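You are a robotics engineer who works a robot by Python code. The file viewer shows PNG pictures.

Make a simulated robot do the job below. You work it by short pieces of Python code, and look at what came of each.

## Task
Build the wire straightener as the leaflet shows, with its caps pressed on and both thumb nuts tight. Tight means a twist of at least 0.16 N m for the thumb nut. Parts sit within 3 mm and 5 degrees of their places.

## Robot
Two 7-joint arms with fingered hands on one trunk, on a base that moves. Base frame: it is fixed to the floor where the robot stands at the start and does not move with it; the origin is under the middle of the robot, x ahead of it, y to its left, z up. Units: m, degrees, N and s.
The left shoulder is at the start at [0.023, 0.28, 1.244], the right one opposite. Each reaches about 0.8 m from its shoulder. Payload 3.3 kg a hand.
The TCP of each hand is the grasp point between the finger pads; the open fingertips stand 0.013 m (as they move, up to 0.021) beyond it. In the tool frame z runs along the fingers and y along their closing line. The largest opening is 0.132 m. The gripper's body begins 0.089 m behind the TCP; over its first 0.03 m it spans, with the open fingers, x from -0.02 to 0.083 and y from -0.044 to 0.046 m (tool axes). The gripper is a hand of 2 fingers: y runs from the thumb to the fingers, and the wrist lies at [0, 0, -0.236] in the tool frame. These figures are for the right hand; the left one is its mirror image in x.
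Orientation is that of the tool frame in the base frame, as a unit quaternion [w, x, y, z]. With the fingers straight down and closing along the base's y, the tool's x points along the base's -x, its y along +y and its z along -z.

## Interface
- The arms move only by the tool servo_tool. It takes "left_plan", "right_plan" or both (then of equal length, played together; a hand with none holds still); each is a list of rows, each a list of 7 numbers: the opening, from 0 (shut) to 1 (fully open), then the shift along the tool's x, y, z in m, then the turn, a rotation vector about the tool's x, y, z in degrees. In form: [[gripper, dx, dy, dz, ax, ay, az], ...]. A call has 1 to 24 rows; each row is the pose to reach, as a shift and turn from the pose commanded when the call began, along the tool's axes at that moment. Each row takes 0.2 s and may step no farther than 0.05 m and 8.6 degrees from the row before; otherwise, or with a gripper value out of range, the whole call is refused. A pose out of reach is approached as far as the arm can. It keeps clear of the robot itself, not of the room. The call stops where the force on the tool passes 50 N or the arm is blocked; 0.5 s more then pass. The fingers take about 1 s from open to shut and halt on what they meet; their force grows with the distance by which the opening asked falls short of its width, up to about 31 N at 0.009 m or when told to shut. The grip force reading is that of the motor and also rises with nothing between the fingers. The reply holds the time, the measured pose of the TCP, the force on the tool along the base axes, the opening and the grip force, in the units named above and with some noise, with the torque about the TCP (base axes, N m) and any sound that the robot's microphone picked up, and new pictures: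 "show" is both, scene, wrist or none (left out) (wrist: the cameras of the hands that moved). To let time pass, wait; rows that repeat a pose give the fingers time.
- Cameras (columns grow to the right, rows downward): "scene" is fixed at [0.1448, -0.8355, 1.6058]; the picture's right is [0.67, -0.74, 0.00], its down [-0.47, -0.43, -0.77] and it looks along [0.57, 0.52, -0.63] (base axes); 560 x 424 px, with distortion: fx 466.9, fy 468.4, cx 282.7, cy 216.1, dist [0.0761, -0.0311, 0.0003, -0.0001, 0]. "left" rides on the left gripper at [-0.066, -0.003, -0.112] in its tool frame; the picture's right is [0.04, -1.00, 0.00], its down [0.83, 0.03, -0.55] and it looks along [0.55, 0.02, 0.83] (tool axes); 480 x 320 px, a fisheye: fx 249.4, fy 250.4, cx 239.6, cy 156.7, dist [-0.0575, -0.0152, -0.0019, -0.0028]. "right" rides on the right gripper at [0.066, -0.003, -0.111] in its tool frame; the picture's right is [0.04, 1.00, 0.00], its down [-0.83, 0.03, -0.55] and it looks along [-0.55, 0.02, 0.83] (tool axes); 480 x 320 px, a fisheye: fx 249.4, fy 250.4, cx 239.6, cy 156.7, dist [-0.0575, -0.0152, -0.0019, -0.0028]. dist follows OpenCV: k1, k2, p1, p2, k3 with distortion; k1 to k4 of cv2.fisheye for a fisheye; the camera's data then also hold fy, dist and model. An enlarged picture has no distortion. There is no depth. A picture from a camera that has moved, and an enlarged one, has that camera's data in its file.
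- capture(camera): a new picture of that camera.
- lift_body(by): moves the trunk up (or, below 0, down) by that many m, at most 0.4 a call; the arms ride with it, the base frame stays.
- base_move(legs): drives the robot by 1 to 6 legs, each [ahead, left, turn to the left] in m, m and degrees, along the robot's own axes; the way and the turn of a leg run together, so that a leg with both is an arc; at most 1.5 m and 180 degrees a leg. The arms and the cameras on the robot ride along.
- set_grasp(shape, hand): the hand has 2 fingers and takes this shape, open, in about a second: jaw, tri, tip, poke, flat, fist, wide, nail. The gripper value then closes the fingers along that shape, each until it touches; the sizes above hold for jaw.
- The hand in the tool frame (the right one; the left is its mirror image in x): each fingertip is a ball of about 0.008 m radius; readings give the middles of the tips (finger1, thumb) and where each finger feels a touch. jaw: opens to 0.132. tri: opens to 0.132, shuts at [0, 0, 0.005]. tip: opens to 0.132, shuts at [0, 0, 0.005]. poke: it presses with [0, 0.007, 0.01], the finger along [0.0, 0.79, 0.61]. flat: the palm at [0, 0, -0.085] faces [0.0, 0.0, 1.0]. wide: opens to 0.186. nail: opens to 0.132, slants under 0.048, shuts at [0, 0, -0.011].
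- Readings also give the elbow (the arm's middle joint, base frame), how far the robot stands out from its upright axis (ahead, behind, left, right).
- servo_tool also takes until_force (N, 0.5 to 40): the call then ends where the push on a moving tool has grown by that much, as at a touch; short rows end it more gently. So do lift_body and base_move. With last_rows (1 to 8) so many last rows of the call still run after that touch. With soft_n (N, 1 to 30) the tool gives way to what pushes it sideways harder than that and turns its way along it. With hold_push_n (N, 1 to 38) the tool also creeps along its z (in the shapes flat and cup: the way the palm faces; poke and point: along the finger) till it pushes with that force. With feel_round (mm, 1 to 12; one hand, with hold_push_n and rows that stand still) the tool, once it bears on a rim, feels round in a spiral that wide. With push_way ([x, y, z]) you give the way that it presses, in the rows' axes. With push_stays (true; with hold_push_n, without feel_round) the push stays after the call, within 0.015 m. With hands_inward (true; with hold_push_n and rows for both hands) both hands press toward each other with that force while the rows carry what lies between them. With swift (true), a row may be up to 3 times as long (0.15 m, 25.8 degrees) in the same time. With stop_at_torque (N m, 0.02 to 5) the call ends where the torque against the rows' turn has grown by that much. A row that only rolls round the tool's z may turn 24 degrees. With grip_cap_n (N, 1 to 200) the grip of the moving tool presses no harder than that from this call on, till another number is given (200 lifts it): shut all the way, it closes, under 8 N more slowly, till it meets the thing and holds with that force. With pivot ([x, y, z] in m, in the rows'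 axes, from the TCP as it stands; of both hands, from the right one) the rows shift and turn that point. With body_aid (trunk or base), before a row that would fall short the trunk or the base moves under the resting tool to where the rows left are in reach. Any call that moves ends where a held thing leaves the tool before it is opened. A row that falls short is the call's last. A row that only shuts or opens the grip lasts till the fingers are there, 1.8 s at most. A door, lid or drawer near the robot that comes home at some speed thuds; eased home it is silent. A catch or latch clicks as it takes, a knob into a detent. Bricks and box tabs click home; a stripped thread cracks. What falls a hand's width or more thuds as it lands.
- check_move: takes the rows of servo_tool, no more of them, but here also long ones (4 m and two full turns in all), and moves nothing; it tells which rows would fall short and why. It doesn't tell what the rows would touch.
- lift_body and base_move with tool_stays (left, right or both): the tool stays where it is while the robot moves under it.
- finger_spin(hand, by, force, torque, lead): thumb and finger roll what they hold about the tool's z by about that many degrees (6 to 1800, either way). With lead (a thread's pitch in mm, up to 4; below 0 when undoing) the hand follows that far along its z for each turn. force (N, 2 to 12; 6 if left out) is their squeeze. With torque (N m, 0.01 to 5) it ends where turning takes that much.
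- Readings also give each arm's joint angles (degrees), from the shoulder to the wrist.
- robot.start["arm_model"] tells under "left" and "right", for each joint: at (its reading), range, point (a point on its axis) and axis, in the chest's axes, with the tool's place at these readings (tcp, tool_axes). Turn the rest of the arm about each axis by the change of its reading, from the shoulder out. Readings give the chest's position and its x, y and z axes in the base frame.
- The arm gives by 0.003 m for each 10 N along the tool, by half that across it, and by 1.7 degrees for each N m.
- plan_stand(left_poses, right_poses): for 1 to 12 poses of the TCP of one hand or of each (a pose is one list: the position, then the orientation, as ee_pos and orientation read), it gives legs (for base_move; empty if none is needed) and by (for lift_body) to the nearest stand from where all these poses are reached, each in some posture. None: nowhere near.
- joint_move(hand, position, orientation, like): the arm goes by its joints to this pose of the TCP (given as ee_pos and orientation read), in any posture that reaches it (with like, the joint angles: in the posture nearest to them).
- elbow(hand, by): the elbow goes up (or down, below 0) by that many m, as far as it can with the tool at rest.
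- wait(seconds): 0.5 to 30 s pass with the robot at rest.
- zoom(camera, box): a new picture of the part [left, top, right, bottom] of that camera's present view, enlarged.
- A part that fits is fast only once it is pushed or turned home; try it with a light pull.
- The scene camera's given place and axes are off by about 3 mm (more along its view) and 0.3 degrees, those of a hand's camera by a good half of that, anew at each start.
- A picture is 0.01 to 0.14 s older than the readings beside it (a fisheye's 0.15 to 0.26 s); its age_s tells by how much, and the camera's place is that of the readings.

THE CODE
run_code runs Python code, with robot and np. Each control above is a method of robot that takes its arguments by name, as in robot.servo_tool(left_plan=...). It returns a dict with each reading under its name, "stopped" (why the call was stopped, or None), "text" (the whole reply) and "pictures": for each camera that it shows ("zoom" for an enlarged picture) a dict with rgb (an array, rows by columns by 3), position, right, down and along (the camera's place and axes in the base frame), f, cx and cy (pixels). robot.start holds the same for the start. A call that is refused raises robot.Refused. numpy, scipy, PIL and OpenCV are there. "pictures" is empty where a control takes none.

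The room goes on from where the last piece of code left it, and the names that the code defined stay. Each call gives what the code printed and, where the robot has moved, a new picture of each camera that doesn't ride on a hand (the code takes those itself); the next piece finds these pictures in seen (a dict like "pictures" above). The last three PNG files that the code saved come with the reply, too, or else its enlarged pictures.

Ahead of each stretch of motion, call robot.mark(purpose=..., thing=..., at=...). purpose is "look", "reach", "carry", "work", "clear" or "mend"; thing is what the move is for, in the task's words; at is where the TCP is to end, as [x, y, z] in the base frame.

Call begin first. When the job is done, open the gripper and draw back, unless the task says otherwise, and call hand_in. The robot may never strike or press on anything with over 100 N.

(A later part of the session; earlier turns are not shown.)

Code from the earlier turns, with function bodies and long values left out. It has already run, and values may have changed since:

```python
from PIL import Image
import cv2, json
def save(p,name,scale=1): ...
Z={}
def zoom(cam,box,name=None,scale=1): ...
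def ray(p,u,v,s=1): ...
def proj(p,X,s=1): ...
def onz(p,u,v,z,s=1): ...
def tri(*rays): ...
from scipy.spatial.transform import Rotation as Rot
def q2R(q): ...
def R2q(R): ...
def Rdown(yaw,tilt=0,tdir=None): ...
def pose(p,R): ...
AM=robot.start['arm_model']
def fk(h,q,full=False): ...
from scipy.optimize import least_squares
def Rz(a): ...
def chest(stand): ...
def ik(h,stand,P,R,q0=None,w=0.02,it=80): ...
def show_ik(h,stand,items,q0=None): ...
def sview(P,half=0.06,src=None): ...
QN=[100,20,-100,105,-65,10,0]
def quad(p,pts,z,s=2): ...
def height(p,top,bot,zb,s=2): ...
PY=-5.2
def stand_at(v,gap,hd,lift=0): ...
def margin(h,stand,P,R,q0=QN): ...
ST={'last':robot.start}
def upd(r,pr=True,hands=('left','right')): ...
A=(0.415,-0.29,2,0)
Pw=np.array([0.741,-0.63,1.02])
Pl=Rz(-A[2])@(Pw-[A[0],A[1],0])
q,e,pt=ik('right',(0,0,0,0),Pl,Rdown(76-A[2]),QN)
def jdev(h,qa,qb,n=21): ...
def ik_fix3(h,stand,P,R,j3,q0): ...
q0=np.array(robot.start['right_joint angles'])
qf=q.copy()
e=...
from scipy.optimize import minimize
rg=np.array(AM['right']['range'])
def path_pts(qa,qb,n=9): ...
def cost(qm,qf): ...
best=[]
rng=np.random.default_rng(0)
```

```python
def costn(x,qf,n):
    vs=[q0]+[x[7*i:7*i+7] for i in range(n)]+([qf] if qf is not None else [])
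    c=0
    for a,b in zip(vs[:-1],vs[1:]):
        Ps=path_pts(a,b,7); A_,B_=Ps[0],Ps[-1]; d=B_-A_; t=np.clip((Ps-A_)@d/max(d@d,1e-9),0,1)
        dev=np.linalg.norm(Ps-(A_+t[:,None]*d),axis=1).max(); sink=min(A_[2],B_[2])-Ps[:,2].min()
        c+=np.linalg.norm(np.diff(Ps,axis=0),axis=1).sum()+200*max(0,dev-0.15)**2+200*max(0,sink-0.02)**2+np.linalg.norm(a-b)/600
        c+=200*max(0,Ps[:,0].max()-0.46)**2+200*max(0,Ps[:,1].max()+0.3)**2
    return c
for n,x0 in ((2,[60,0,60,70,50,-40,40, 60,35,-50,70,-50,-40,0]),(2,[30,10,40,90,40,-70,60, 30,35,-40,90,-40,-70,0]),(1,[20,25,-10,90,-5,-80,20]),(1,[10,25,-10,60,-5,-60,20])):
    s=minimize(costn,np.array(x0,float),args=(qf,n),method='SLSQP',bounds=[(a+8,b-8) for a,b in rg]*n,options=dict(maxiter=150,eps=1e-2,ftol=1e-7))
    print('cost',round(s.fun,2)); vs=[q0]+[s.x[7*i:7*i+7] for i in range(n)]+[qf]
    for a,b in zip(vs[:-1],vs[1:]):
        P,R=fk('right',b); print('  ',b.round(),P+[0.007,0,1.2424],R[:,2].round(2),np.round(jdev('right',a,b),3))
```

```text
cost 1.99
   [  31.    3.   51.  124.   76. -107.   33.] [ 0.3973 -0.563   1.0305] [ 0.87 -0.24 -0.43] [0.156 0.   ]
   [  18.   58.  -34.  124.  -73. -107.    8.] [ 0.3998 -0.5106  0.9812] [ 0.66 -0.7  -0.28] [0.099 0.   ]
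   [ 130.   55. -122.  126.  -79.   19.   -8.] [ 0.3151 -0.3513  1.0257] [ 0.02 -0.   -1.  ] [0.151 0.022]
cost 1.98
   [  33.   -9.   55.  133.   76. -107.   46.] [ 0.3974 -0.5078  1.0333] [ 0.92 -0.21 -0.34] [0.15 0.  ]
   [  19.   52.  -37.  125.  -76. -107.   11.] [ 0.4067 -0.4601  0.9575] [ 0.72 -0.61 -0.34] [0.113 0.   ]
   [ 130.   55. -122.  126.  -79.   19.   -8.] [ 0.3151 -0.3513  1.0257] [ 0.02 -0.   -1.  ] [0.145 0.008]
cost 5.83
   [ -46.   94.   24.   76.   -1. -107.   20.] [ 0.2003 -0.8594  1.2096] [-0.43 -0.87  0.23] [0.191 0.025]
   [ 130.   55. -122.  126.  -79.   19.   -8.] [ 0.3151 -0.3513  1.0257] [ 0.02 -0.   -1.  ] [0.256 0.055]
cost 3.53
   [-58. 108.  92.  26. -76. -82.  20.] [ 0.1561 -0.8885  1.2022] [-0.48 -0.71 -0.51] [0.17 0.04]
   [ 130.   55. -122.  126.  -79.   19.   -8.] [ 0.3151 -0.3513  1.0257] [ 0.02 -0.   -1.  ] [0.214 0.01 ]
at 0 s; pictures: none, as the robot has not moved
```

```python
def wfk(h,stand,q):
    c,C=chest(stand); P,R=fk(h,q); return c+C@P,C@R
v1=np.array([33,-5,53,130,74,-104,42.]); v2=np.array([20,52,-37,124,-74,-104,11.])
print(jdev('right',q0,v1),jdev('right',v1,v2),jdev('right',v2,qf))
robot.mark(purpose='reach',thing='slide block',at=[float(x) for x in Pl])
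try:
    for v in (v1,v2):
        P,R=wfk('right',(0,0,0,0),v)
        r=upd(robot.joint_move(hand='right',position=[float(x) for x in P],orientation=R2q(R),like=[float(x) for x in v]),hands=('right',))
    r=upd(robot.joint_move(hand='right',position=[float(x) for x in Pl],orientation=R2q(Rdown(76-A[2])),like=[float(x) for x in qf])); print(r['text'])
except robot.Refused as ex: print('refused',ex)
```

```text
(np.float64(0.15268897567526363), np.float64(0.0)) (np.float64(0.1312061121057736), np.float64(0.0)) (np.float64(0.1465848580485439), np.float64(0.003046836042359613))
t 3.1 stopped: None
r [0.3989, -0.5337, 1.0234] yaw 123.6 tilt 66.2 F [0.2, -0.1, -0.1] M [0.0, 0.05, -0.01] open 0.1319 g 0.1 q [33.9, -5.7, 54.0, 129.9, 73.9, -103.7, 40.7]
t 7.0 stopped: None
r [0.4087, -0.4559, 0.9419] yaw -10.9 tilt 66.3 F [0.4, -0.1, 0.4] M [-0.02, 0.01, -0.03] open 0.1319 g 0.0 q [20.9, 53.2, -39.0, 124.9, -69.5, -103.7, 8.1]
t 10.3 stopped: None
l [0.3262, 0.1144, 1.0987] yaw 0.1 tilt 0.2 F [-0.2, 0.2, -0.7] M [0.0, 0.01, -0.04] open 0.132 g 0.1 q [137.3, 11.0, -111.8, 110.1, -62.3, 38.6, -80.1]
r [0.3142, -0.3515, 1.02] yaw 73.9 tilt 0.3 F [-0.3, -0.3, -0.6] M [0.03, 0.0, 0.02] open 0.1319 g 0.0 q [133.4, 54.0, -125.2, 126.2, -76.5, 19.4, -6.9]
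clock: 10.3
left_ee_pos: [0.3262, 0.1144, 1.0987]
left_orientation: [-0.001, -0.001, 1.0, 0.001]
left_wrist_force: [-0.2, 0.2, -0.7]
left_ft_torque: [0.0, 0.01, -0.04]
left_opening: 0.132
left_grasp_force: 0.1
left_shape: jaw
left_fingertips: [[-0.0006, 0.0736, 0.0043], [-0.0003, -0.0746, 0.0047]]
left_joint angles: [137.3, 11.0, -111.8, 110.1, -62.3, 38.6, -80.1]
left_elbow: [0.233, 0.3104, 1.4491]
right_ee_pos: [0.3142, -0.3515, 1.02]
right_orientation: [0.002, -0.601, 0.799, 0.002]
right_wrist_force: [-0.3, -0.3, -0.6]
right_ft_torque: [0.03, 0.0, 0.02]
right_opening: 0.1319
right_grasp_force: 0.0
right_shape: jaw
right_fingertips: [[-0.0003, 0.0739, 0.005], [-0.0005, -0.074, 0.0049]]
right_joint angles: [133.4, 54.0, -125.2, 126.2, -76.5, 19.4, -6.9]
right_elbow: [0.1768, -0.5009, 1.3602]
trunk travel left (down, up): [-0.525, 0.236]
robot x, y, heading: [-0.0002, 0.005, -0.3]
stands out: [0.418, 0.28, 0.372, 0.574]
chest position: [0.0078, -0.0024, 1.2429]
chest axes: [[0.9998, 0.0, -0.0179], [0.0, 1.0, 0.0013], [0.0179, -0.0013, 0.9998]]
at 10 s; pictures: scene
```

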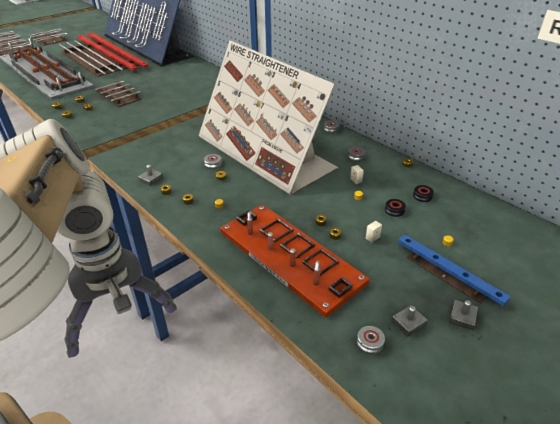

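```python
def leg_to(x,y,hd):
    x0,y0,h0=ST['last']['robot x, y, heading']
    th=hd-h0; d=Rz(-h0-th/2)@np.array([x-x0,y-y0,0])/np.sinc(np.radians(th/2)/np.pi)
    return [float(d[0]),float(d[1]),float(th)]
robot.mark(purpose='reach',thing='slide block',at=[0.741,-0.63,1.02])
lg=leg_to(*A[:3]); print(lg)
r=upd(robot.base_move(legs=[lg])); print(r['robot x, y, heading'],r['chest position'],r['chest axes'])
def cap(h,name=None,s=2):
    p=robot.capture(camera=h)['pictures'][h]
    if name: save(p,name,s)
    return p
L0=cap('left','wl.png'); R0=cap('right','wr.png')
```

```text
[0.4108056404640958, -0.3011471473976258, 2.3]
t 13.9 stopped: None
l [0.7339, -0.1674, 1.0999] yaw 1.9 tilt 0.0 F [0.2, -0.4, 0.0] M [0.0, 0.0, -0.01] open 0.132 g 0.1 q [137.4, 11.2, -111.6, 110.5, -62.3, 38.6, -79.9]
r [0.7358, -0.6336, 1.0213] yaw 75.8 tilt 0.0 F [0.6, 1.2, -1.6] M [-0.03, 0.03, -0.01] open 0.1319 g 0.0 q [133.4, 53.9, -125.0, 126.4, -76.6, 19.4, -6.6]
[0.4141, -0.2948, 2.0] [0.4186, -0.2958, 1.2425] [[0.9993, 0.0335, -0.0174], [-0.0335, 0.9994, 0.001], [0.0174, -0.0004, 0.9998]]
at 14 s; pictures: scene, wl.png, wr.png
```

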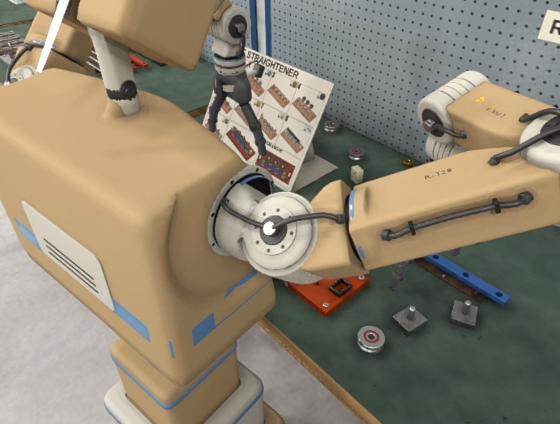

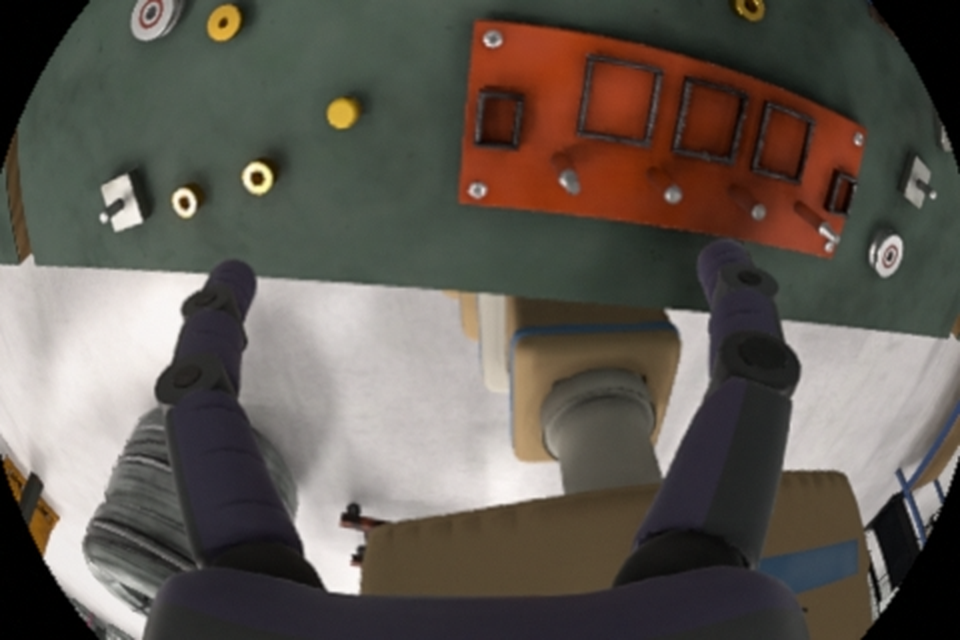

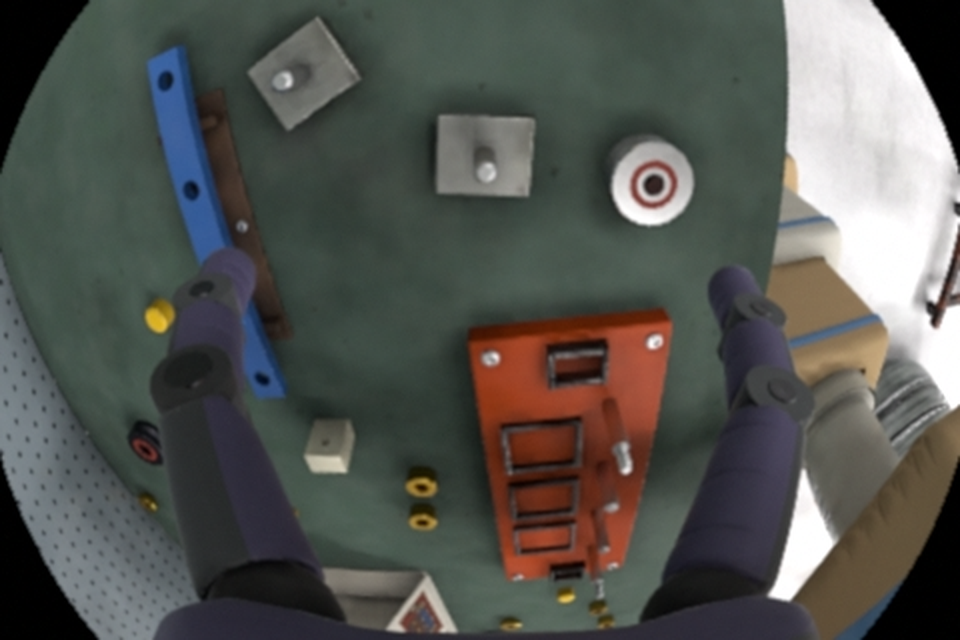

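```python
from PIL import ImageDraw
from scipy.ndimage import map_coordinates, gaussian_filter
def look(h,P,half=40,full=None,name=None,s=2):
    if full is None: full=cap(h)
    u,v=proj(full,P)[0]; H,W=full['rgb'].shape[:2]
    x0=int(np.clip(round(u-half),0,W-2*half)); y0=int(np.clip(round(v-half),0,H-2*half))
    p=zoom(h,[x0,y0,x0+2*half,y0+2*half],name,s); return p
def rect(p,c,half=0.04,n=480,yaw=PY,R=None):
    g=(np.arange(n)-(n-1)/2)/n*2*half
    Rm=Rz(yaw) if R is None else R
    X=np.array(c)[None,None]-g[:,None,None]*Rm[:,0]-g[None,:,None]*Rm[:,1]
    uv=proj(p,X.reshape(-1,3)).reshape(n,n,2).astype(np.float32)
    return cv2.remap(p['rgb'],uv[...,0],uv[...,1],cv2.INTER_CUBIC)
def grid(im,half,step=0.005,label=''):
    im=Image.fromarray(im); d=ImageDraw.Draw(im); n=im.width; k=n/(2*half); c=(n-1)/2
    for i in range(-int(half/step),int(half/step)+1):
        x=c+i*step*k; L=10 if i%2==0 else 5
        for a,b in (((x,0),(x,L)),((x,n),(x,n-L)),((0,x),(L,x)),((n,x),(n-L,x))): d.line([a,b],fill=(0,255,255))
    d.line([(c-6,c),(c+6,c)],fill=(0,255,0)); d.line([(c,c-6),(c,c+6)],fill=(0,255,0)); d.text((14,14),label,fill=(255,255,0))
    return np.array(im)
def sheet(ims,name,cols=3):
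    h=max(i.shape[0] for i in ims); w=max(i.shape[1] for i in ims); rows=-(-len(ims)//cols)
    o=np.zeros((rows*h,min(cols,len(ims))*w,3),np.uint8)
    for i,m in enumerate(ims): o[(i//cols)*h:(i//cols)*h+m.shape[0],(i%cols)*w:(i%cols)*w+m.shape[1]]=m
    Image.fromarray(o).save(name)
Z['La']=look('left',(0.735,-0.24,0.885),62,L0,'La.png')
Z['Lb']=look('left',(0.715,-0.41,0.885),55,L0,'Lb.png')
Z['Ra']=look('right',(0.72,-0.42,0.89),75,R0,'Ra.png')
```

```text
at 14 s; pictures: La.png, Lb.png, Ra.png
```

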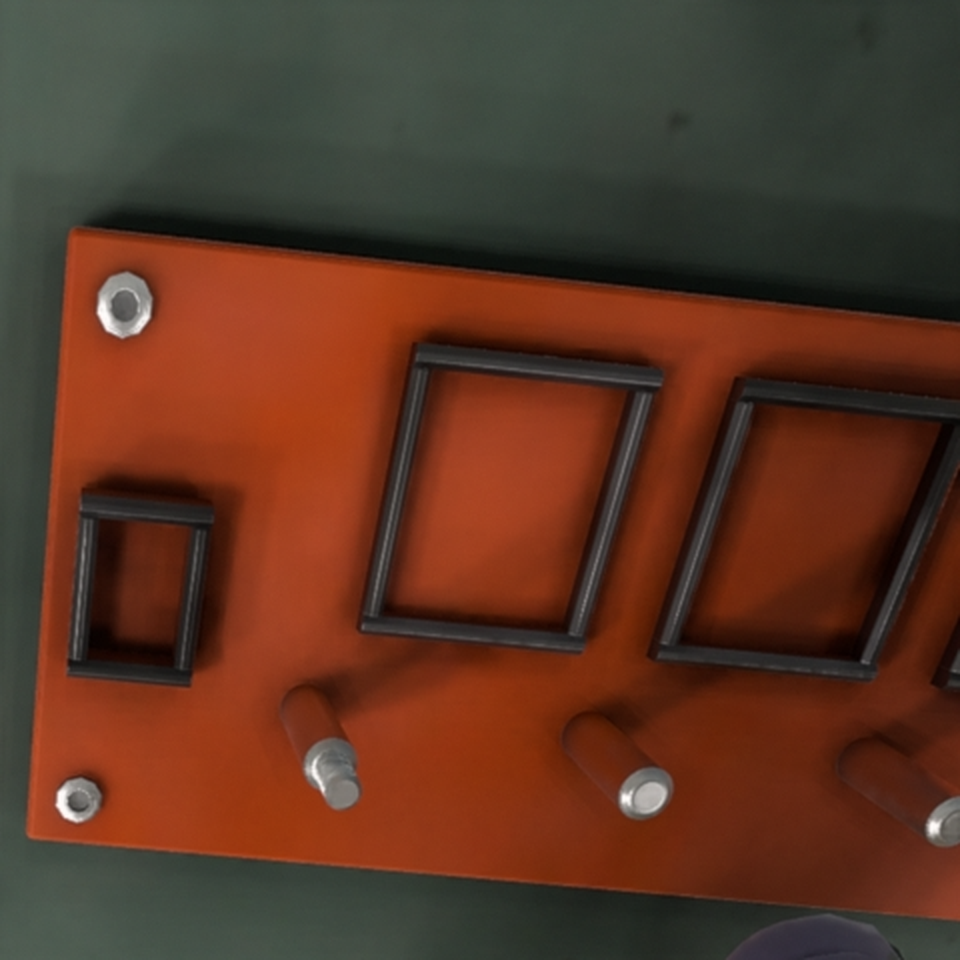

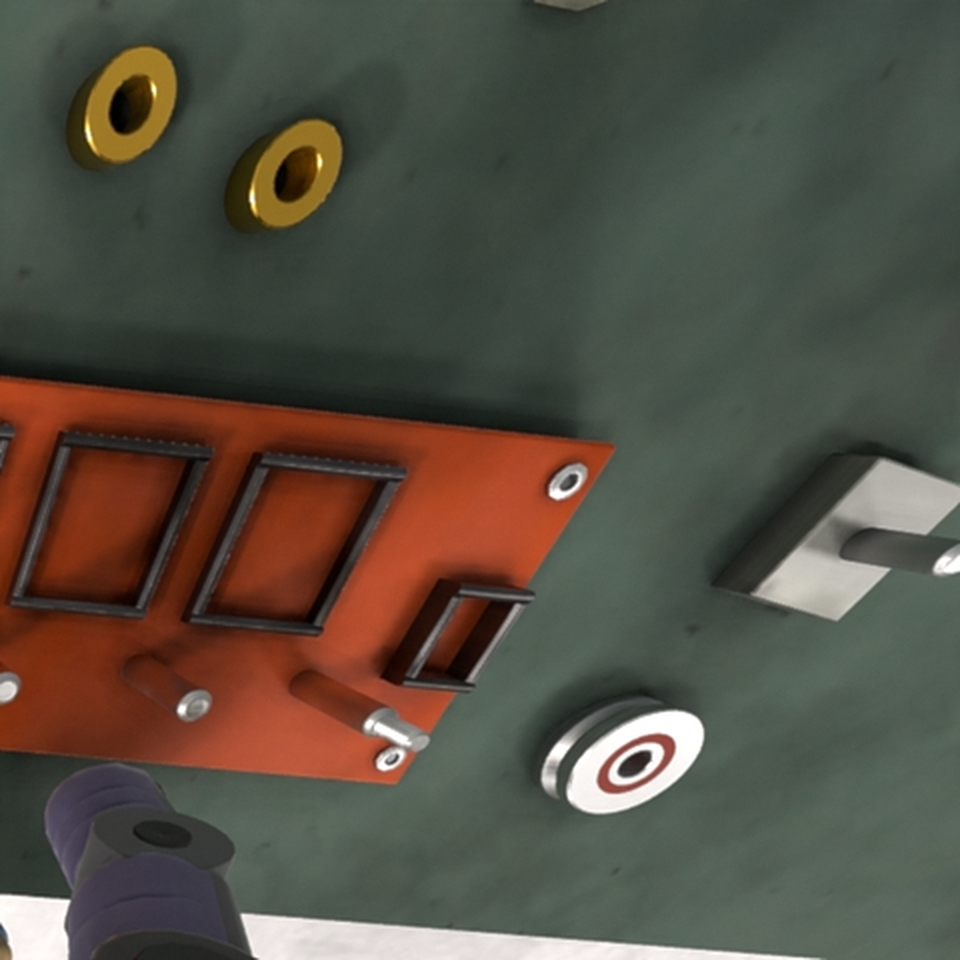

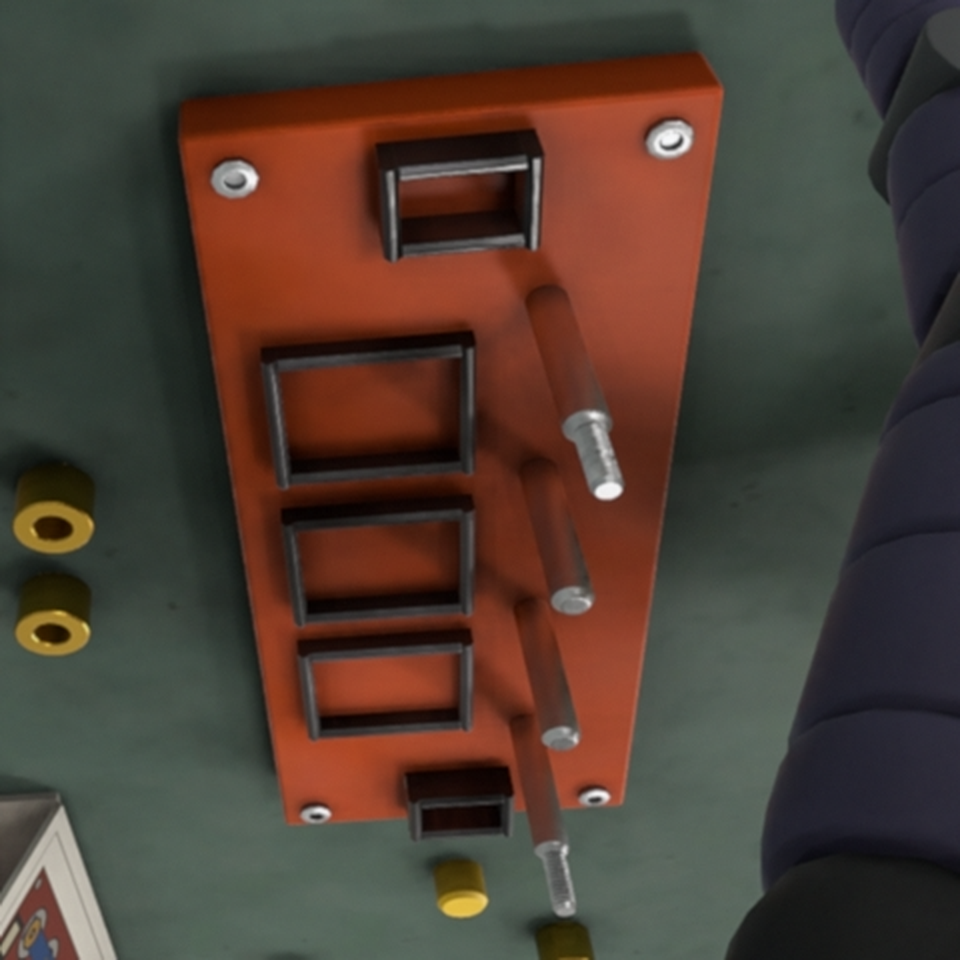

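```python
obs={'scene':[('b','sFR',760,741),('b','sBR',990,564),('b','sFL',119,238),('b','sBL',344,114),('b','p4',707,465),('b','p3',546,388),('b','p2',400,281),('b','p1',262,145),('b','sp3',730,180),('b','sp4',824,267),('d','st4',200,692),('sR1','R1',600,332)],
'r0':[('r1','sFR',118,274),('r1','sBR',101,391),('r1','sFL',722,323),('r1','sBL',651,429),('r1','p4',215,428),('r1','p3',357,405),('r1','p2',496,413),('r1','p1',644,458),('r1','sp3',406,478),('r1','sp4',319,463),('r2','st4',469,231),('r2','R1',404,421)],
'l1':[('La','sBL',125,305),('La','sFL',79,800),('La','p1',342,793),('La','p2',648,795),('La','p3',949,825),('Lb','p3',195,706),('Lb','p4',418,740),('Lb','sFR',390,759),('Lb','sBR',568,482),('Lb','sp3',132,104),('Lb','sp4',298,173),('Lb','st4',636,762)],
'r1':[('Ra','sBR',235,180),('Ra','sFR',670,140),('Ra','sBL',315,814),('Ra','sFL',594,798),('Ra','p4',608,490),('Ra','p3',573,604),('Ra','p2',561,742),('Ra','p1',565,911),('Ra','sp4',54,527),('Ra','sp3',53,634)]}
def corr(p,d):
    q=dict(p); R=Rot.from_rotvec(d[3:]).as_matrix(); q['position']=p['position']+d[:3]
    for k in ('right','down','along'): q[k]=R@p[k]
    return q
def feats(x):
    x0,y0,z0,yaw,a,b,pu,s,hi,ho=x[:10]; R=Rz(yaw); o=np.array([x0,y0,z0])
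    F={'sFR':(-a,-b,0),'sBR':(a,-b,0),'sFL':(-a,b,0),'sBL':(a,b,0),'p1':(pu,1.5*s,ho),'p2':(pu,.5*s,hi),'p3':(pu,-.5*s,hi),'p4':(pu,-1.5*s,ho)}
    F={k:o+R@np.array(v) for k,v in F.items()}
    for i,k in enumerate(('sp3','sp4','st4','R1')): F[k]=x[10+3*i:13+3*i]
    return F
def resid(x):
    F=feats(x); e=[]
    for j,(vw,ob) in enumerate(obs.items()):
        d=x[22+6*j:28+6*j]; sp,sr=(0.003,0.005) if vw=='scene' else (0.002,0.004)
        e+=list(d[:3]/sp)+list(d[3:]/sr)
        for im,k,u,v in ob: e+=list((proj(corr(Z[im],d),F[k],2)[0]-[u,v])/1.0)
    return np.array(e)
x0=np.r_[0.725,-0.333,0.877,-5.2,0.055,0.163,-0.026,0.072,0.043,0.06,0.866,-0.311,0.873,0.85,-0.368,0.873,0.652,-0.6,0.878,0.741,-0.63,0.904,np.zeros(24)]
s=least_squares(resid,x0,x_scale=0.001); BA=s.x; print(BA[:10]); print(BA[10:22].reshape(4,3)); print(BA[22:].reshape(4,6)*1000); print(np.sqrt(np.mean(s.fun**2)),np.abs(s.fun).max())
print(feats(BA))
O=BA[:3].copy(); PY=BA[3]; U=Rz(PY)[:,0]; V=Rz(PY)[:,1]
def toP(X): return Rz(-PY)@(np.array(X)-O)
def frP(u,v,w): return O+Rz(PY)@np.array([u,v,w])
La=corr(Z['La'],BA[34:40]); Ra=corr(Z['Ra'],BA[40:46]); Sb=corr(Z['b'],BA[22:28]); Lb=corr(Z['Lb'],BA[34:40])
for n,rs in {'corner FL':[(La,28,836),(Ra,625,803),(Sb,74,245)],'corner BL':[(La,70,229),(Ra,288,824),(Sb,348,92)],'corner BR':[(Lb,614,445),(Ra,180,140),(Sb,1045,571)],'corner FR':[(Lb,398,785),(Ra,723,92),(Sb,763,790)]}.items():
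    X,e=tri(*[ray(p,u,v,2) for p,u,v in rs]); print(n,toP(X)*1000,e)
```

```text
[ 0.7193 -0.333   0.8809 -5.3696  0.0545  0.1615 -0.0264  0.0718  0.0428  0.0601]
[[ 0.8596 -0.311   0.877 ]
 [ 0.8438 -0.3673  0.8767]
 [ 0.6477 -0.597   0.8809]
 [ 0.7371 -0.6271  0.9056]]
[[-3.1531 -0.0375 -0.3013  4.2725  0.3387  0.1797]
 [-0.131   0.3663 -0.1641  1.8551  0.7981 -0.7715]
 [-0.1054 -1.9717  1.7525  4.9757  6.4105  1.8599]
 [ 1.6377  1.6221 -1.4545 -0.5273 -0.4253  0.6205]]
0.8672437540211787 5.075036501108002
{'sFR': array([ 0.65  , -0.4887,  0.8809]), 'sBR': array([ 0.7585, -0.4989,  0.8809]), 'sFL': array([ 0.6802, -0.1672,  0.8809]), 'sBL': array([ 0.7887, -0.1774,  0.8809]), 'p1': array([ 0.7031, -0.2234,  0.9409]), 'p2': array([ 0.6964, -0.2948,  0.9236]), 'p3': array([ 0.6897, -0.3663,  0.9236]), 'p4': array([ 0.683 , -0.4377,  0.9409]), 'sp3': array([ 0.8596, -0.311 ,  0.877 ]), 'sp4': array([ 0.8438, -0.3673,  0.8767]), 'st4': array([ 0.6477, -0.597 ,  0.8809]), 'R1': array([ 0.7371, -0.6271,  0.9056])}
corner FL [-67.2028 173.4264  -3.5771] [0.57, 0.78, 0.72]
corner BL [ 66.6089 173.9484  -3.0672] [0.26, 0.37, 0.37]
corner BR [  67.2052 -173.546    -3.265 ] [0.47, 0.3, 0.5]
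corner FR [ -66.7244 -174.3027   -1.5913] [0.36, 0.36, 0.18]
at 14 s; pictures: none, as the robot has not moved
```

```python
ims=[]
for p,n in ((La,'La'),(Ra,'Ra'),(Sb,'Sb')):
    ims.append(grid(rect(p,frP(0.022,0.072 if n!='Ra' else -0.072,0.001),0.04,480,PY),0.04,label=n+' pocket u=22 w=1'))
for p,n in ((La,'La'),(Ra,'Ra'),(Sb,'Sb')):
    ims.append(grid(rect(p,frP(-0.001,0.152 if n=='La' else -0.152,0.007),0.03,480,PY),0.03,label=n+' socket u=-1 v=152 w=7'))
sheet(ims,'m.png')
```

```text
at 14 s; pictures: m.png
```

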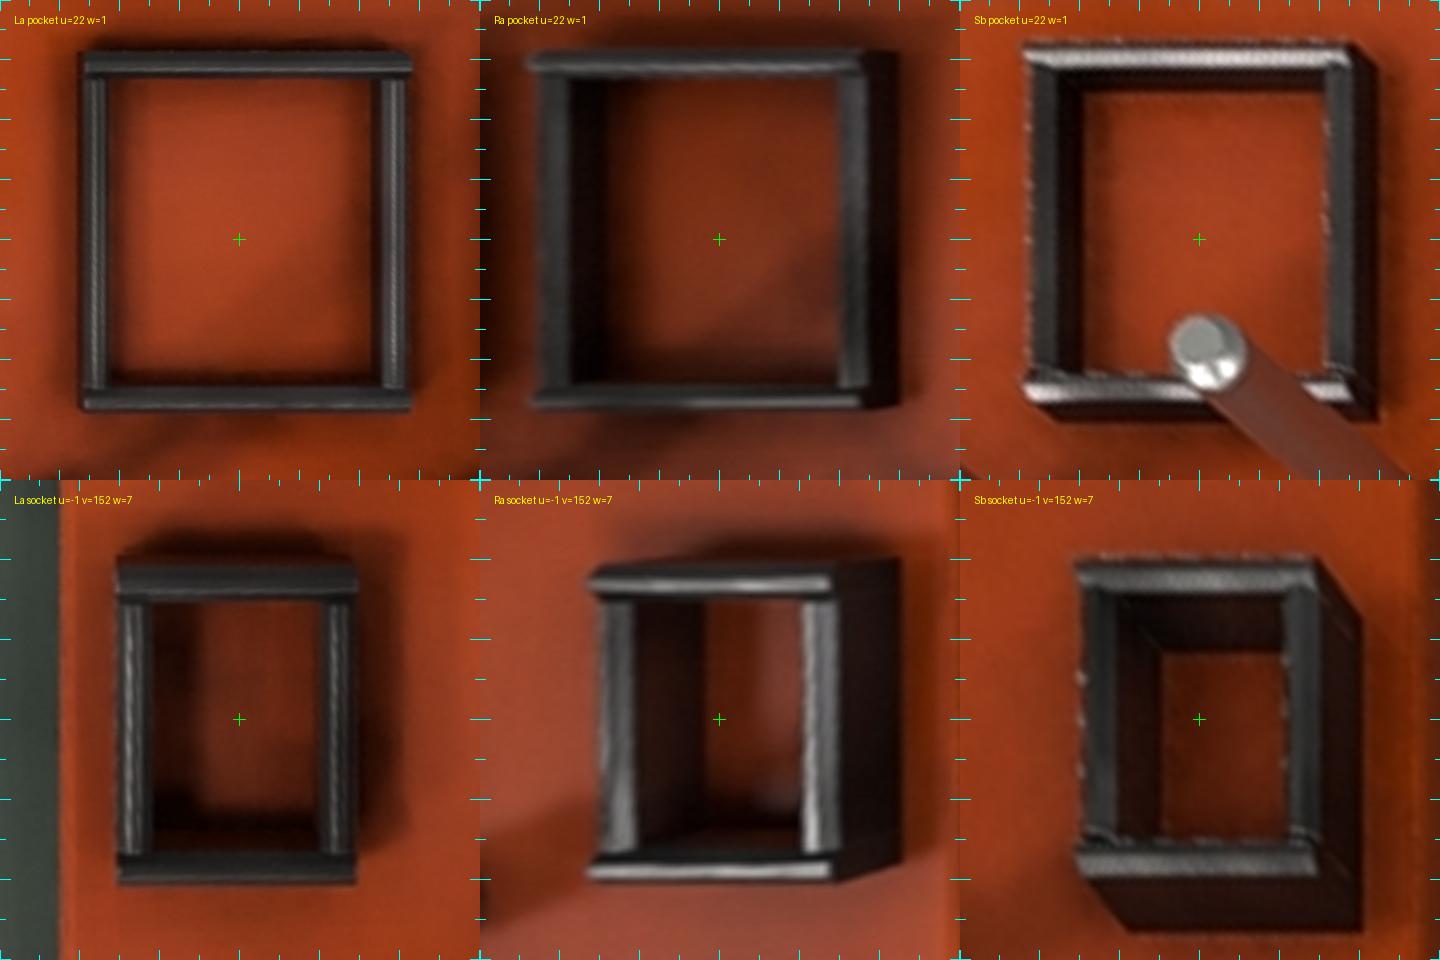

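```python
from scipy.spatial.transform import Slerp
G={'left':1.0,'right':1.0}
def cur(h):
    r=ST['last']; return np.array(r[h+'_ee_pos']),q2R(r[h+'_orientation'])
CMD={}
def curR(h):
    # the reading's quaternion is rounded; keep it as the reference
    return cur(h)[1]
def plan(h,wps,g=None,vmax=0.04,wmax=7.5,blend=0.04,gspan=(0,1),start=None,acc=0.02,vend=None):
    P0,R0=cur(h) if start is None else start
    Ps=[P0]+[np.array(w[0],float) for w in wps]; Rs=[R0]
    for w in wps: Rs.append(Rs[-1] if len(w)<2 or w[1] is None else w[1])
    n=len(Ps); ts=np.linspace(0,n-1,200*(n-1)+1)
    sl=Slerp(np.arange(n),Rot.from_matrix(np.array(Rs)))
    def lin(t):
        i=min(int(t),n-2); return Ps[i]+(Ps[i+1]-Ps[i])*(t-i)
    X=np.array([lin(t) for t in ts])
    for i in range(1,n-1):
        a=min(0.5,blend/max(np.linalg.norm(Ps[i]-Ps[i-1]),1e-6)); b=min(0.5,blend/max(np.linalg.norm(Ps[i+1]-Ps[i]),1e-6))
        m=(ts>=i-a)&(ts<=i+b); s=np.where(ts[m]<i,0.5*(ts[m]-(i-a))/a,0.5+0.5*(ts[m]-i)/b)[:,None]
        X[m]=(1-s)**2*lin(i-a)+2*s*(1-s)*Ps[i]+s**2*lin(i+b)
    RR=sl(ts); dR=np.degrees((RR[1:]*RR[:-1].inv()).magnitude()); dX=np.linalg.norm(np.diff(X,axis=0),axis=1)
    c=np.r_[0,np.cumsum(np.maximum(dX/vmax,dR/wmax)+1e-9)]; L=c[-1]
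    ramp=min(vmax/acc,2.0); N=max(1,int(np.ceil(L+ramp if L>ramp else 2*np.sqrt(L*ramp))))
    tt=np.linspace(0,1,400); rr=min(0.5,ramp/N); v=np.minimum(1,np.minimum(tt,1-tt)/rr); sc_=np.r_[0,np.cumsum((v[1:]+v[:-1])/2)]; sc_/=sc_[-1]
    g0=G[h]; g1=g0 if g is None else g; rows=[]
    for k in range(1,N+1):
        f=np.interp(k/N,tt,sc_); t=np.interp(f*L,c,ts)
        P=np.array([np.interp(t,ts,X[:,j]) for j in range(3)]); R=sl(min(t,n-1)).as_matrix()
        gg=g0+(g1-g0)*np.clip((k/N-gspan[0])/(gspan[1]-gspan[0]),0,1)
        rows.append((gg,P,R))
    return rows
def rel(rows,P0,R0): return [[float(g)]+[float(x) for x in R0.T@(P-P0)]+[float(x) for x in Rot.from_matrix(R0.T@R).as_rotvec(degrees=True)] for g,P,R in rows]
def run(left=None,right=None,check=True,pr=True,**kw):
    pl={h:list(r) for h,r in (('left',left),('right',right)) if r}
    N=max(len(r) for r in pl.values())
    for r in pl.values(): r+= [r[-1]]*(N-len(r))
    ref={h:cur(h) for h in pl}; nch=-(-N//24); sz=-(-N//nch)
    for i in range(0,N,sz):
        a={h+'_plan':rel(r[i:i+sz],*ref[h]) for h,r in pl.items()}
        if check:
            c=robot.check_move(**a); ST['check']=c
            if 'short' in c['text'] and 'none' not in c['text'].lower().split('\n')[0] and check!='warn':
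                print('CHECK:',c['text']); return None
        res=robot.servo_tool(**a,**kw); ST['last']=res
        for h,r in pl.items(): G[h]=r[min(i+sz,N)-1][0]; ref[h]=r[min(i+sz,N)-1][1:]
        if res['stopped']: break
    upd(res,pr,tuple(pl))
    extra=[l for l in res['text'].split('\n') if not l.startswith(('left_','right_','clock','trunk travel','robot x','stands out','chest'))]
    if extra and pr: print('  >>',' | '.join(extra))
    return res
def mark(purpose,thing,at): robot.mark(purpose=purpose,thing=thing,at=[round(float(x),4) for x in at])
TZ=O[2]-0.020
Z['Ls']=look('left',(0.69,0.15,0.89),40,L0,'Ls.png')
print(onz(corr(Z['sL'],BA[22:28]),549,341,TZ+0.0455,2))
rows=plan('left',[((0.693,0.151,0.975),Rdown(96.9))],g=0.27)
c=robot.check_move(left_plan=rel(rows,*cur('left'))); print(len(rows),c)
```

```text
[0.6935 0.156  0.9064]
15 {'stopped': None, 'text': 'every row is in reach\nleft fingertips at the last pose, as now bent (base frame): [[0.619, 0.142, 0.971], [0.767, 0.16, 0.971]]', 'every row is in reach': '', 'left fingertips at the last pose, as now bent (base frame)': [[0.619, 0.142, 0.971], [0.767, 0.16, 0.971]], 'pictures': {}}
at 14 s; pictures: scene, Ls.png
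```

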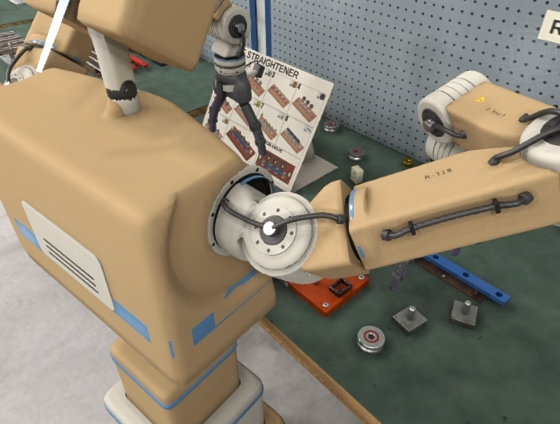

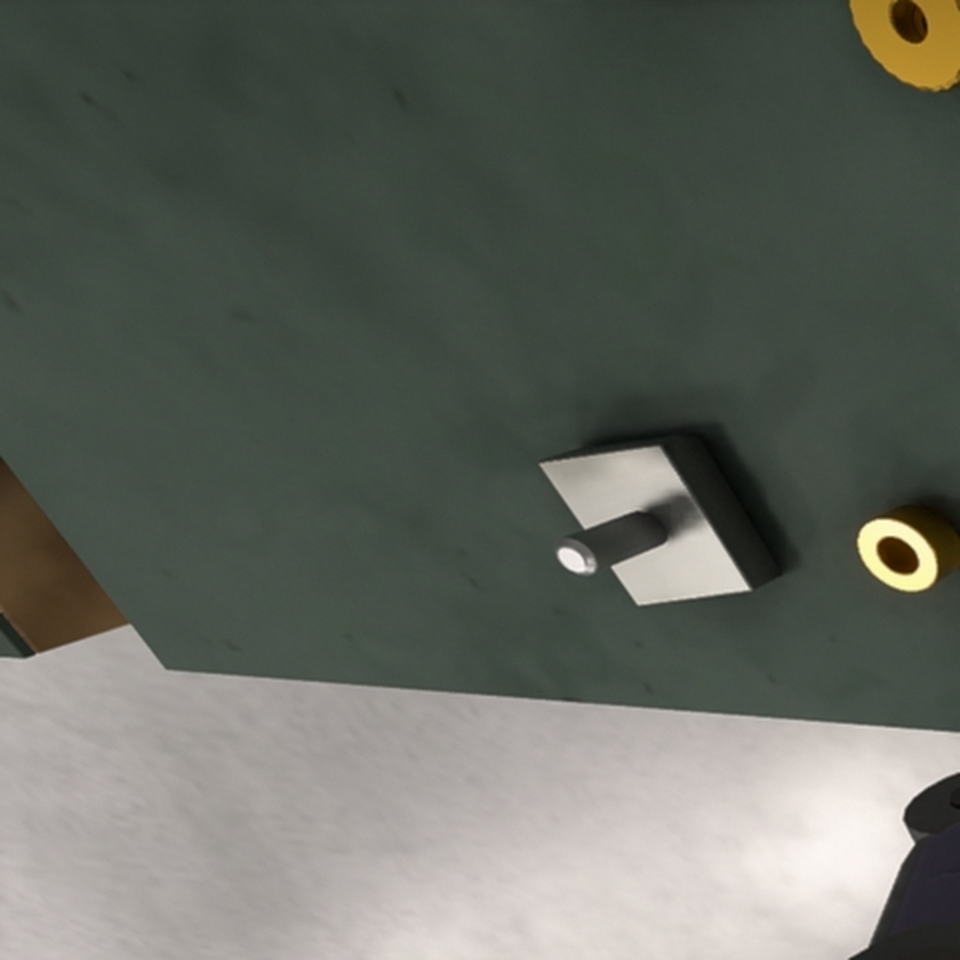

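```python
def run(left=None,right=None,check=True,pr=True,**kw):
    pl={h:list(r) for h,r in (('left',left),('right',right)) if r}
    N=max(len(r) for r in pl.values())
    for r in pl.values(): r+= [r[-1]]*(N-len(r))
    ref={h:cur(h) for h in pl}; nch=-(-N//24); sz=-(-N//nch)
    for i in range(0,N,sz):
        a={h+'_plan':rel(r[i:i+sz],*ref[h]) for h,r in pl.items()}
        if check:
            c=robot.check_move(**a); ST['check']=c
            if 'every row is in reach' not in c['text']:
                print('CHECK:',c['text'])
                if check!='warn': raise RuntimeError('out of reach')
        res=robot.servo_tool(**a,**kw); ST['last']=res
        for h,r in pl.items(): G[h]=r[min(i+sz,N)-1][0]; ref[h]=r[min(i+sz,N)-1][1:]
        if res['stopped']: break
    upd(res,pr,tuple(pl))
    extra=[l for l in res['text'].split('\n') if not l.startswith(('left_','right_','clock','trunk travel','robot x','stands out','chest'))]
    if extra and pr: print('  >>',' | '.join(extra))
    return res
Pg=onz(Z['Ls'],574,558,TZ+0.0455,2); print(Pg)
mark('reach','slide block',[0.693,0.152,TZ+0.032])
r=run(left=plan('left',[((0.693,0.152,0.945),Rdown(96.9))],g=0.27)); print(r['left_fingertips'])
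L1=cap('left','wl.png'); Z['L1']=look('left',(0.693,0.152,TZ+0.03),70,L1,'L1.png')
```

```text
[0.6973 0.1541 0.9064]
t 18.1 stopped: None
l [0.6933, 0.1529, 0.9451] yaw 97.0 tilt 0.4 F [-0.7, -0.1, 0.8] M [0.0, -0.01, -0.02] open 0.0356 g 0.1 q [130.0, 68.8, -137.6, 120.1, -74.6, 6.1, -38.5]
  >> left joints allow a turn about the tool's z of: [130.0, -210.0]
[[-0.0004, 0.0261, 0.0053], [-0.0004, -0.026, 0.0046]]
at 18 s; pictures: scene, wl.png, L1.png
```

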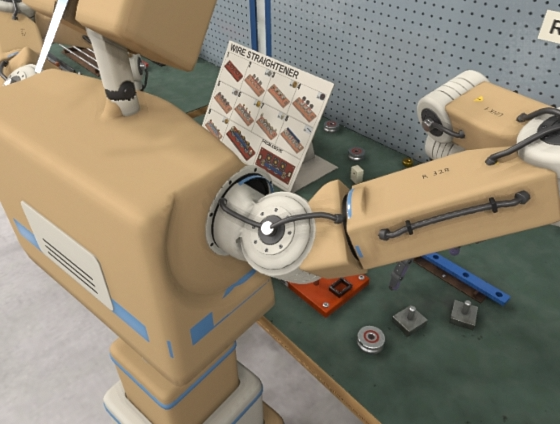

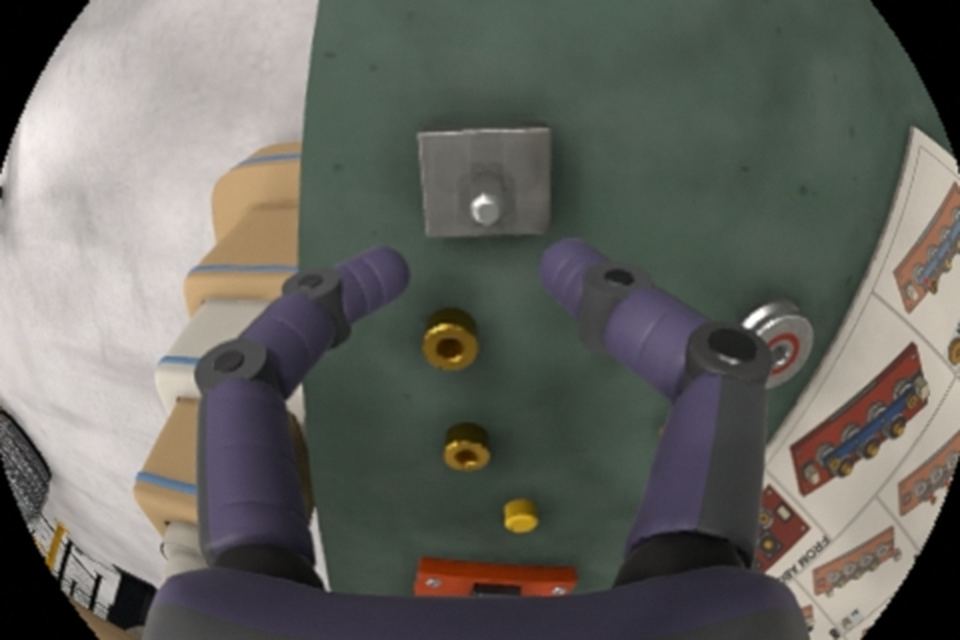

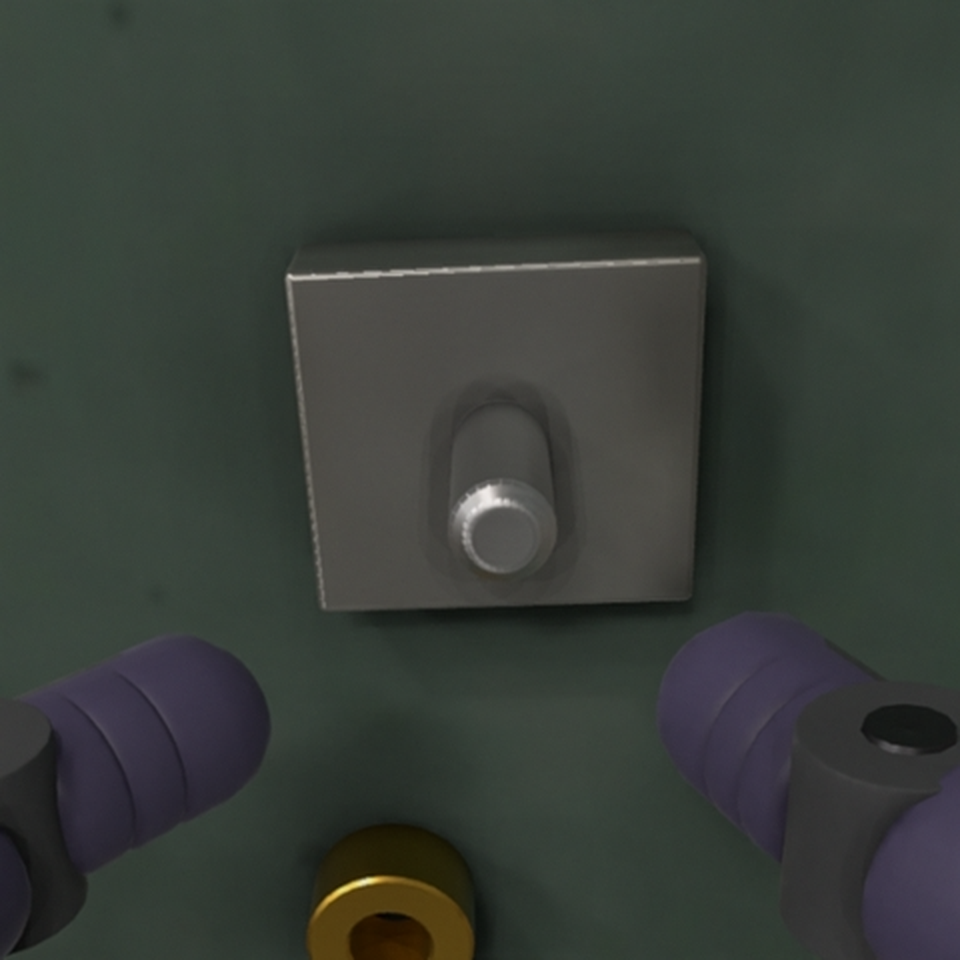

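```python
def tips(h):
    P,R=cur(h); return [P+R@np.array(t) for t in ST['last'][h+'_fingertips']]
def circ(c,r,R=np.eye(3),n=48):
    a=np.linspace(0,2*np.pi,n+1); return np.array(c)+r*(np.cos(a)[:,None]*R[:,0]+np.sin(a)[:,None]*R[:,1])
def ball(p,c,r):
    d=np.array(c)-p['position']; L=np.linalg.norm(d); d/=L; a=np.cross(d,[0.3,0.5,0.1]); a/=np.linalg.norm(a)
    return circ(np.array(c)-d*r*r/L,r*np.sqrt(1-(r/L)**2),np.stack([a,np.cross(d,a),d],1))
def box(c,a,b,yaw): 
    R=Rz(yaw); return np.array([np.array(c)+R@np.array([i*a/2,j*b/2,0]) for i,j in ((1,1),(1,-1),(-1,-1),(-1,1),(1,1))])
def overlay(p,curves,name=None,s=2,cols=((0,255,0),(0,255,255),(255,0,255),(255,255,0))):
    im=Image.fromarray(p['rgb']); im=im.resize((int(im.width*s),int(im.height*s)),Image.LANCZOS); d=ImageDraw.Draw(im)
    for i,c in enumerate(curves): d.line([tuple(x) for x in proj(p,c,s)],fill=cols[i%len(cols)])
    if name: im.save(name)
    return np.array(im)
p=Z['L1']
for z in (TZ+0.0125,TZ+0.0145,TZ+0.0165):
    c=quad(p,[(286,275),(322,611),(693,600),(707,257)],z); print(tri(ray(p,504,540,2),(c,np.array([0,0,1.]))))
print(tri(ray(p,504,540,2),ray(Z['Ls'],574,558,2)))
overlay(p,[ball(p,t,0.008) for t in tips('left')],'o.png');
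```

```text
c [0.6958 0.156  0.8734] len [np.float64(43.3), np.float64(49.8), np.float64(43.7), np.float64(49.7)] ang [np.float64(-82.9), np.float64(6.7), np.float64(97.2), np.float64(-172.8)]
(array([0.6957, 0.156 , 0.9042]), [0.06, 0.06])
c [0.6957 0.1566 0.8754] len [np.float64(42.8), np.float64(49.2), np.float64(43.2), np.float64(49.2)] ang [np.float64(-82.9), np.float64(6.7), np.float64(97.2), np.float64(-172.8)]
(array([0.6956, 0.1566, 0.9058]), [0.06, 0.06])
c [0.6956 0.1573 0.8774] len [np.float64(42.4), np.float64(48.7), np.float64(42.8), np.float64(48.6)] ang [np.float64(-82.9), np.float64(6.7), np.float64(97.2), np.float64(-172.8)]
(array([0.6956, 0.1573, 0.9075]), [0.06, 0.06])
(array([0.6961, 0.1562, 0.9043]), [0.48, 0.48])
at 18 s; pictures: o.png
```

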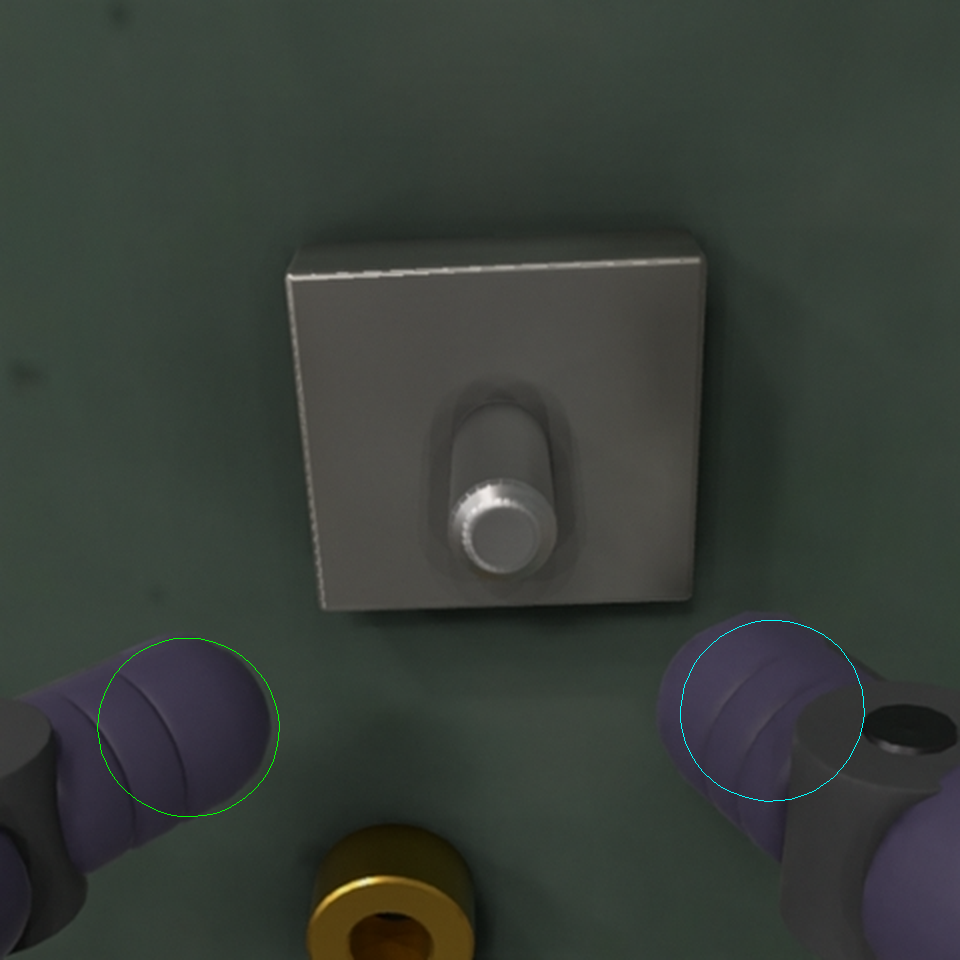

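```python
CAMOFF={'left':np.array([0.0009,0,0]),'right':np.zeros(3)}   # along right, down, along
def fix(h,p):
    q=dict(p); o=CAMOFF[h]; q['position']=p['position']+o[0]*p['right']+o[1]*p['down']+o[2]*p['along']; return q
_look=look
def look(h,P,half=40,full=None,name=None,s=2):
    p=fix(h,_look(h,P,half,full,name,s)); p['tcp'],p['Rt']=cur(h); return p
def hold(rows,g,n=1): return rows+[(g,)+tuple(rows[-1][1:])]*n
Pg=np.array([0.6966,0.1567,TZ+0.036])
mark('reach','slide block',Pg)
rows=plan('left',[(Pg,Rdown(96.95))],vmax=0.02,acc=0.01)
r=run(left=hold(hold(rows,G['left'],1),0.0,2),grip_cap_n=20); print(r['left_fingertips'])
Z['L2']=look('left',Pg-[0,0,0.01],90,None,'L2.png')
```

```text
t 21.5 stopped: None
l [0.6962, 0.1557, 0.8958] yaw 97.1 tilt 0.3 F [0.1, -0.4, -0.2] M [-0.02, 0.01, -0.02] open 0.0074 g 8.8 q [117.0, 69.7, -133.1, 115.8, -69.5, 0.1, -42.1]
  >> left joints allow a turn about the tool's z of: [130.0, -210.0]
[[0.0008, 0.0102, 0.0049], [0.0001, -0.0123, 0.0038]]
at 22 s; pictures: scene, L2.png
```

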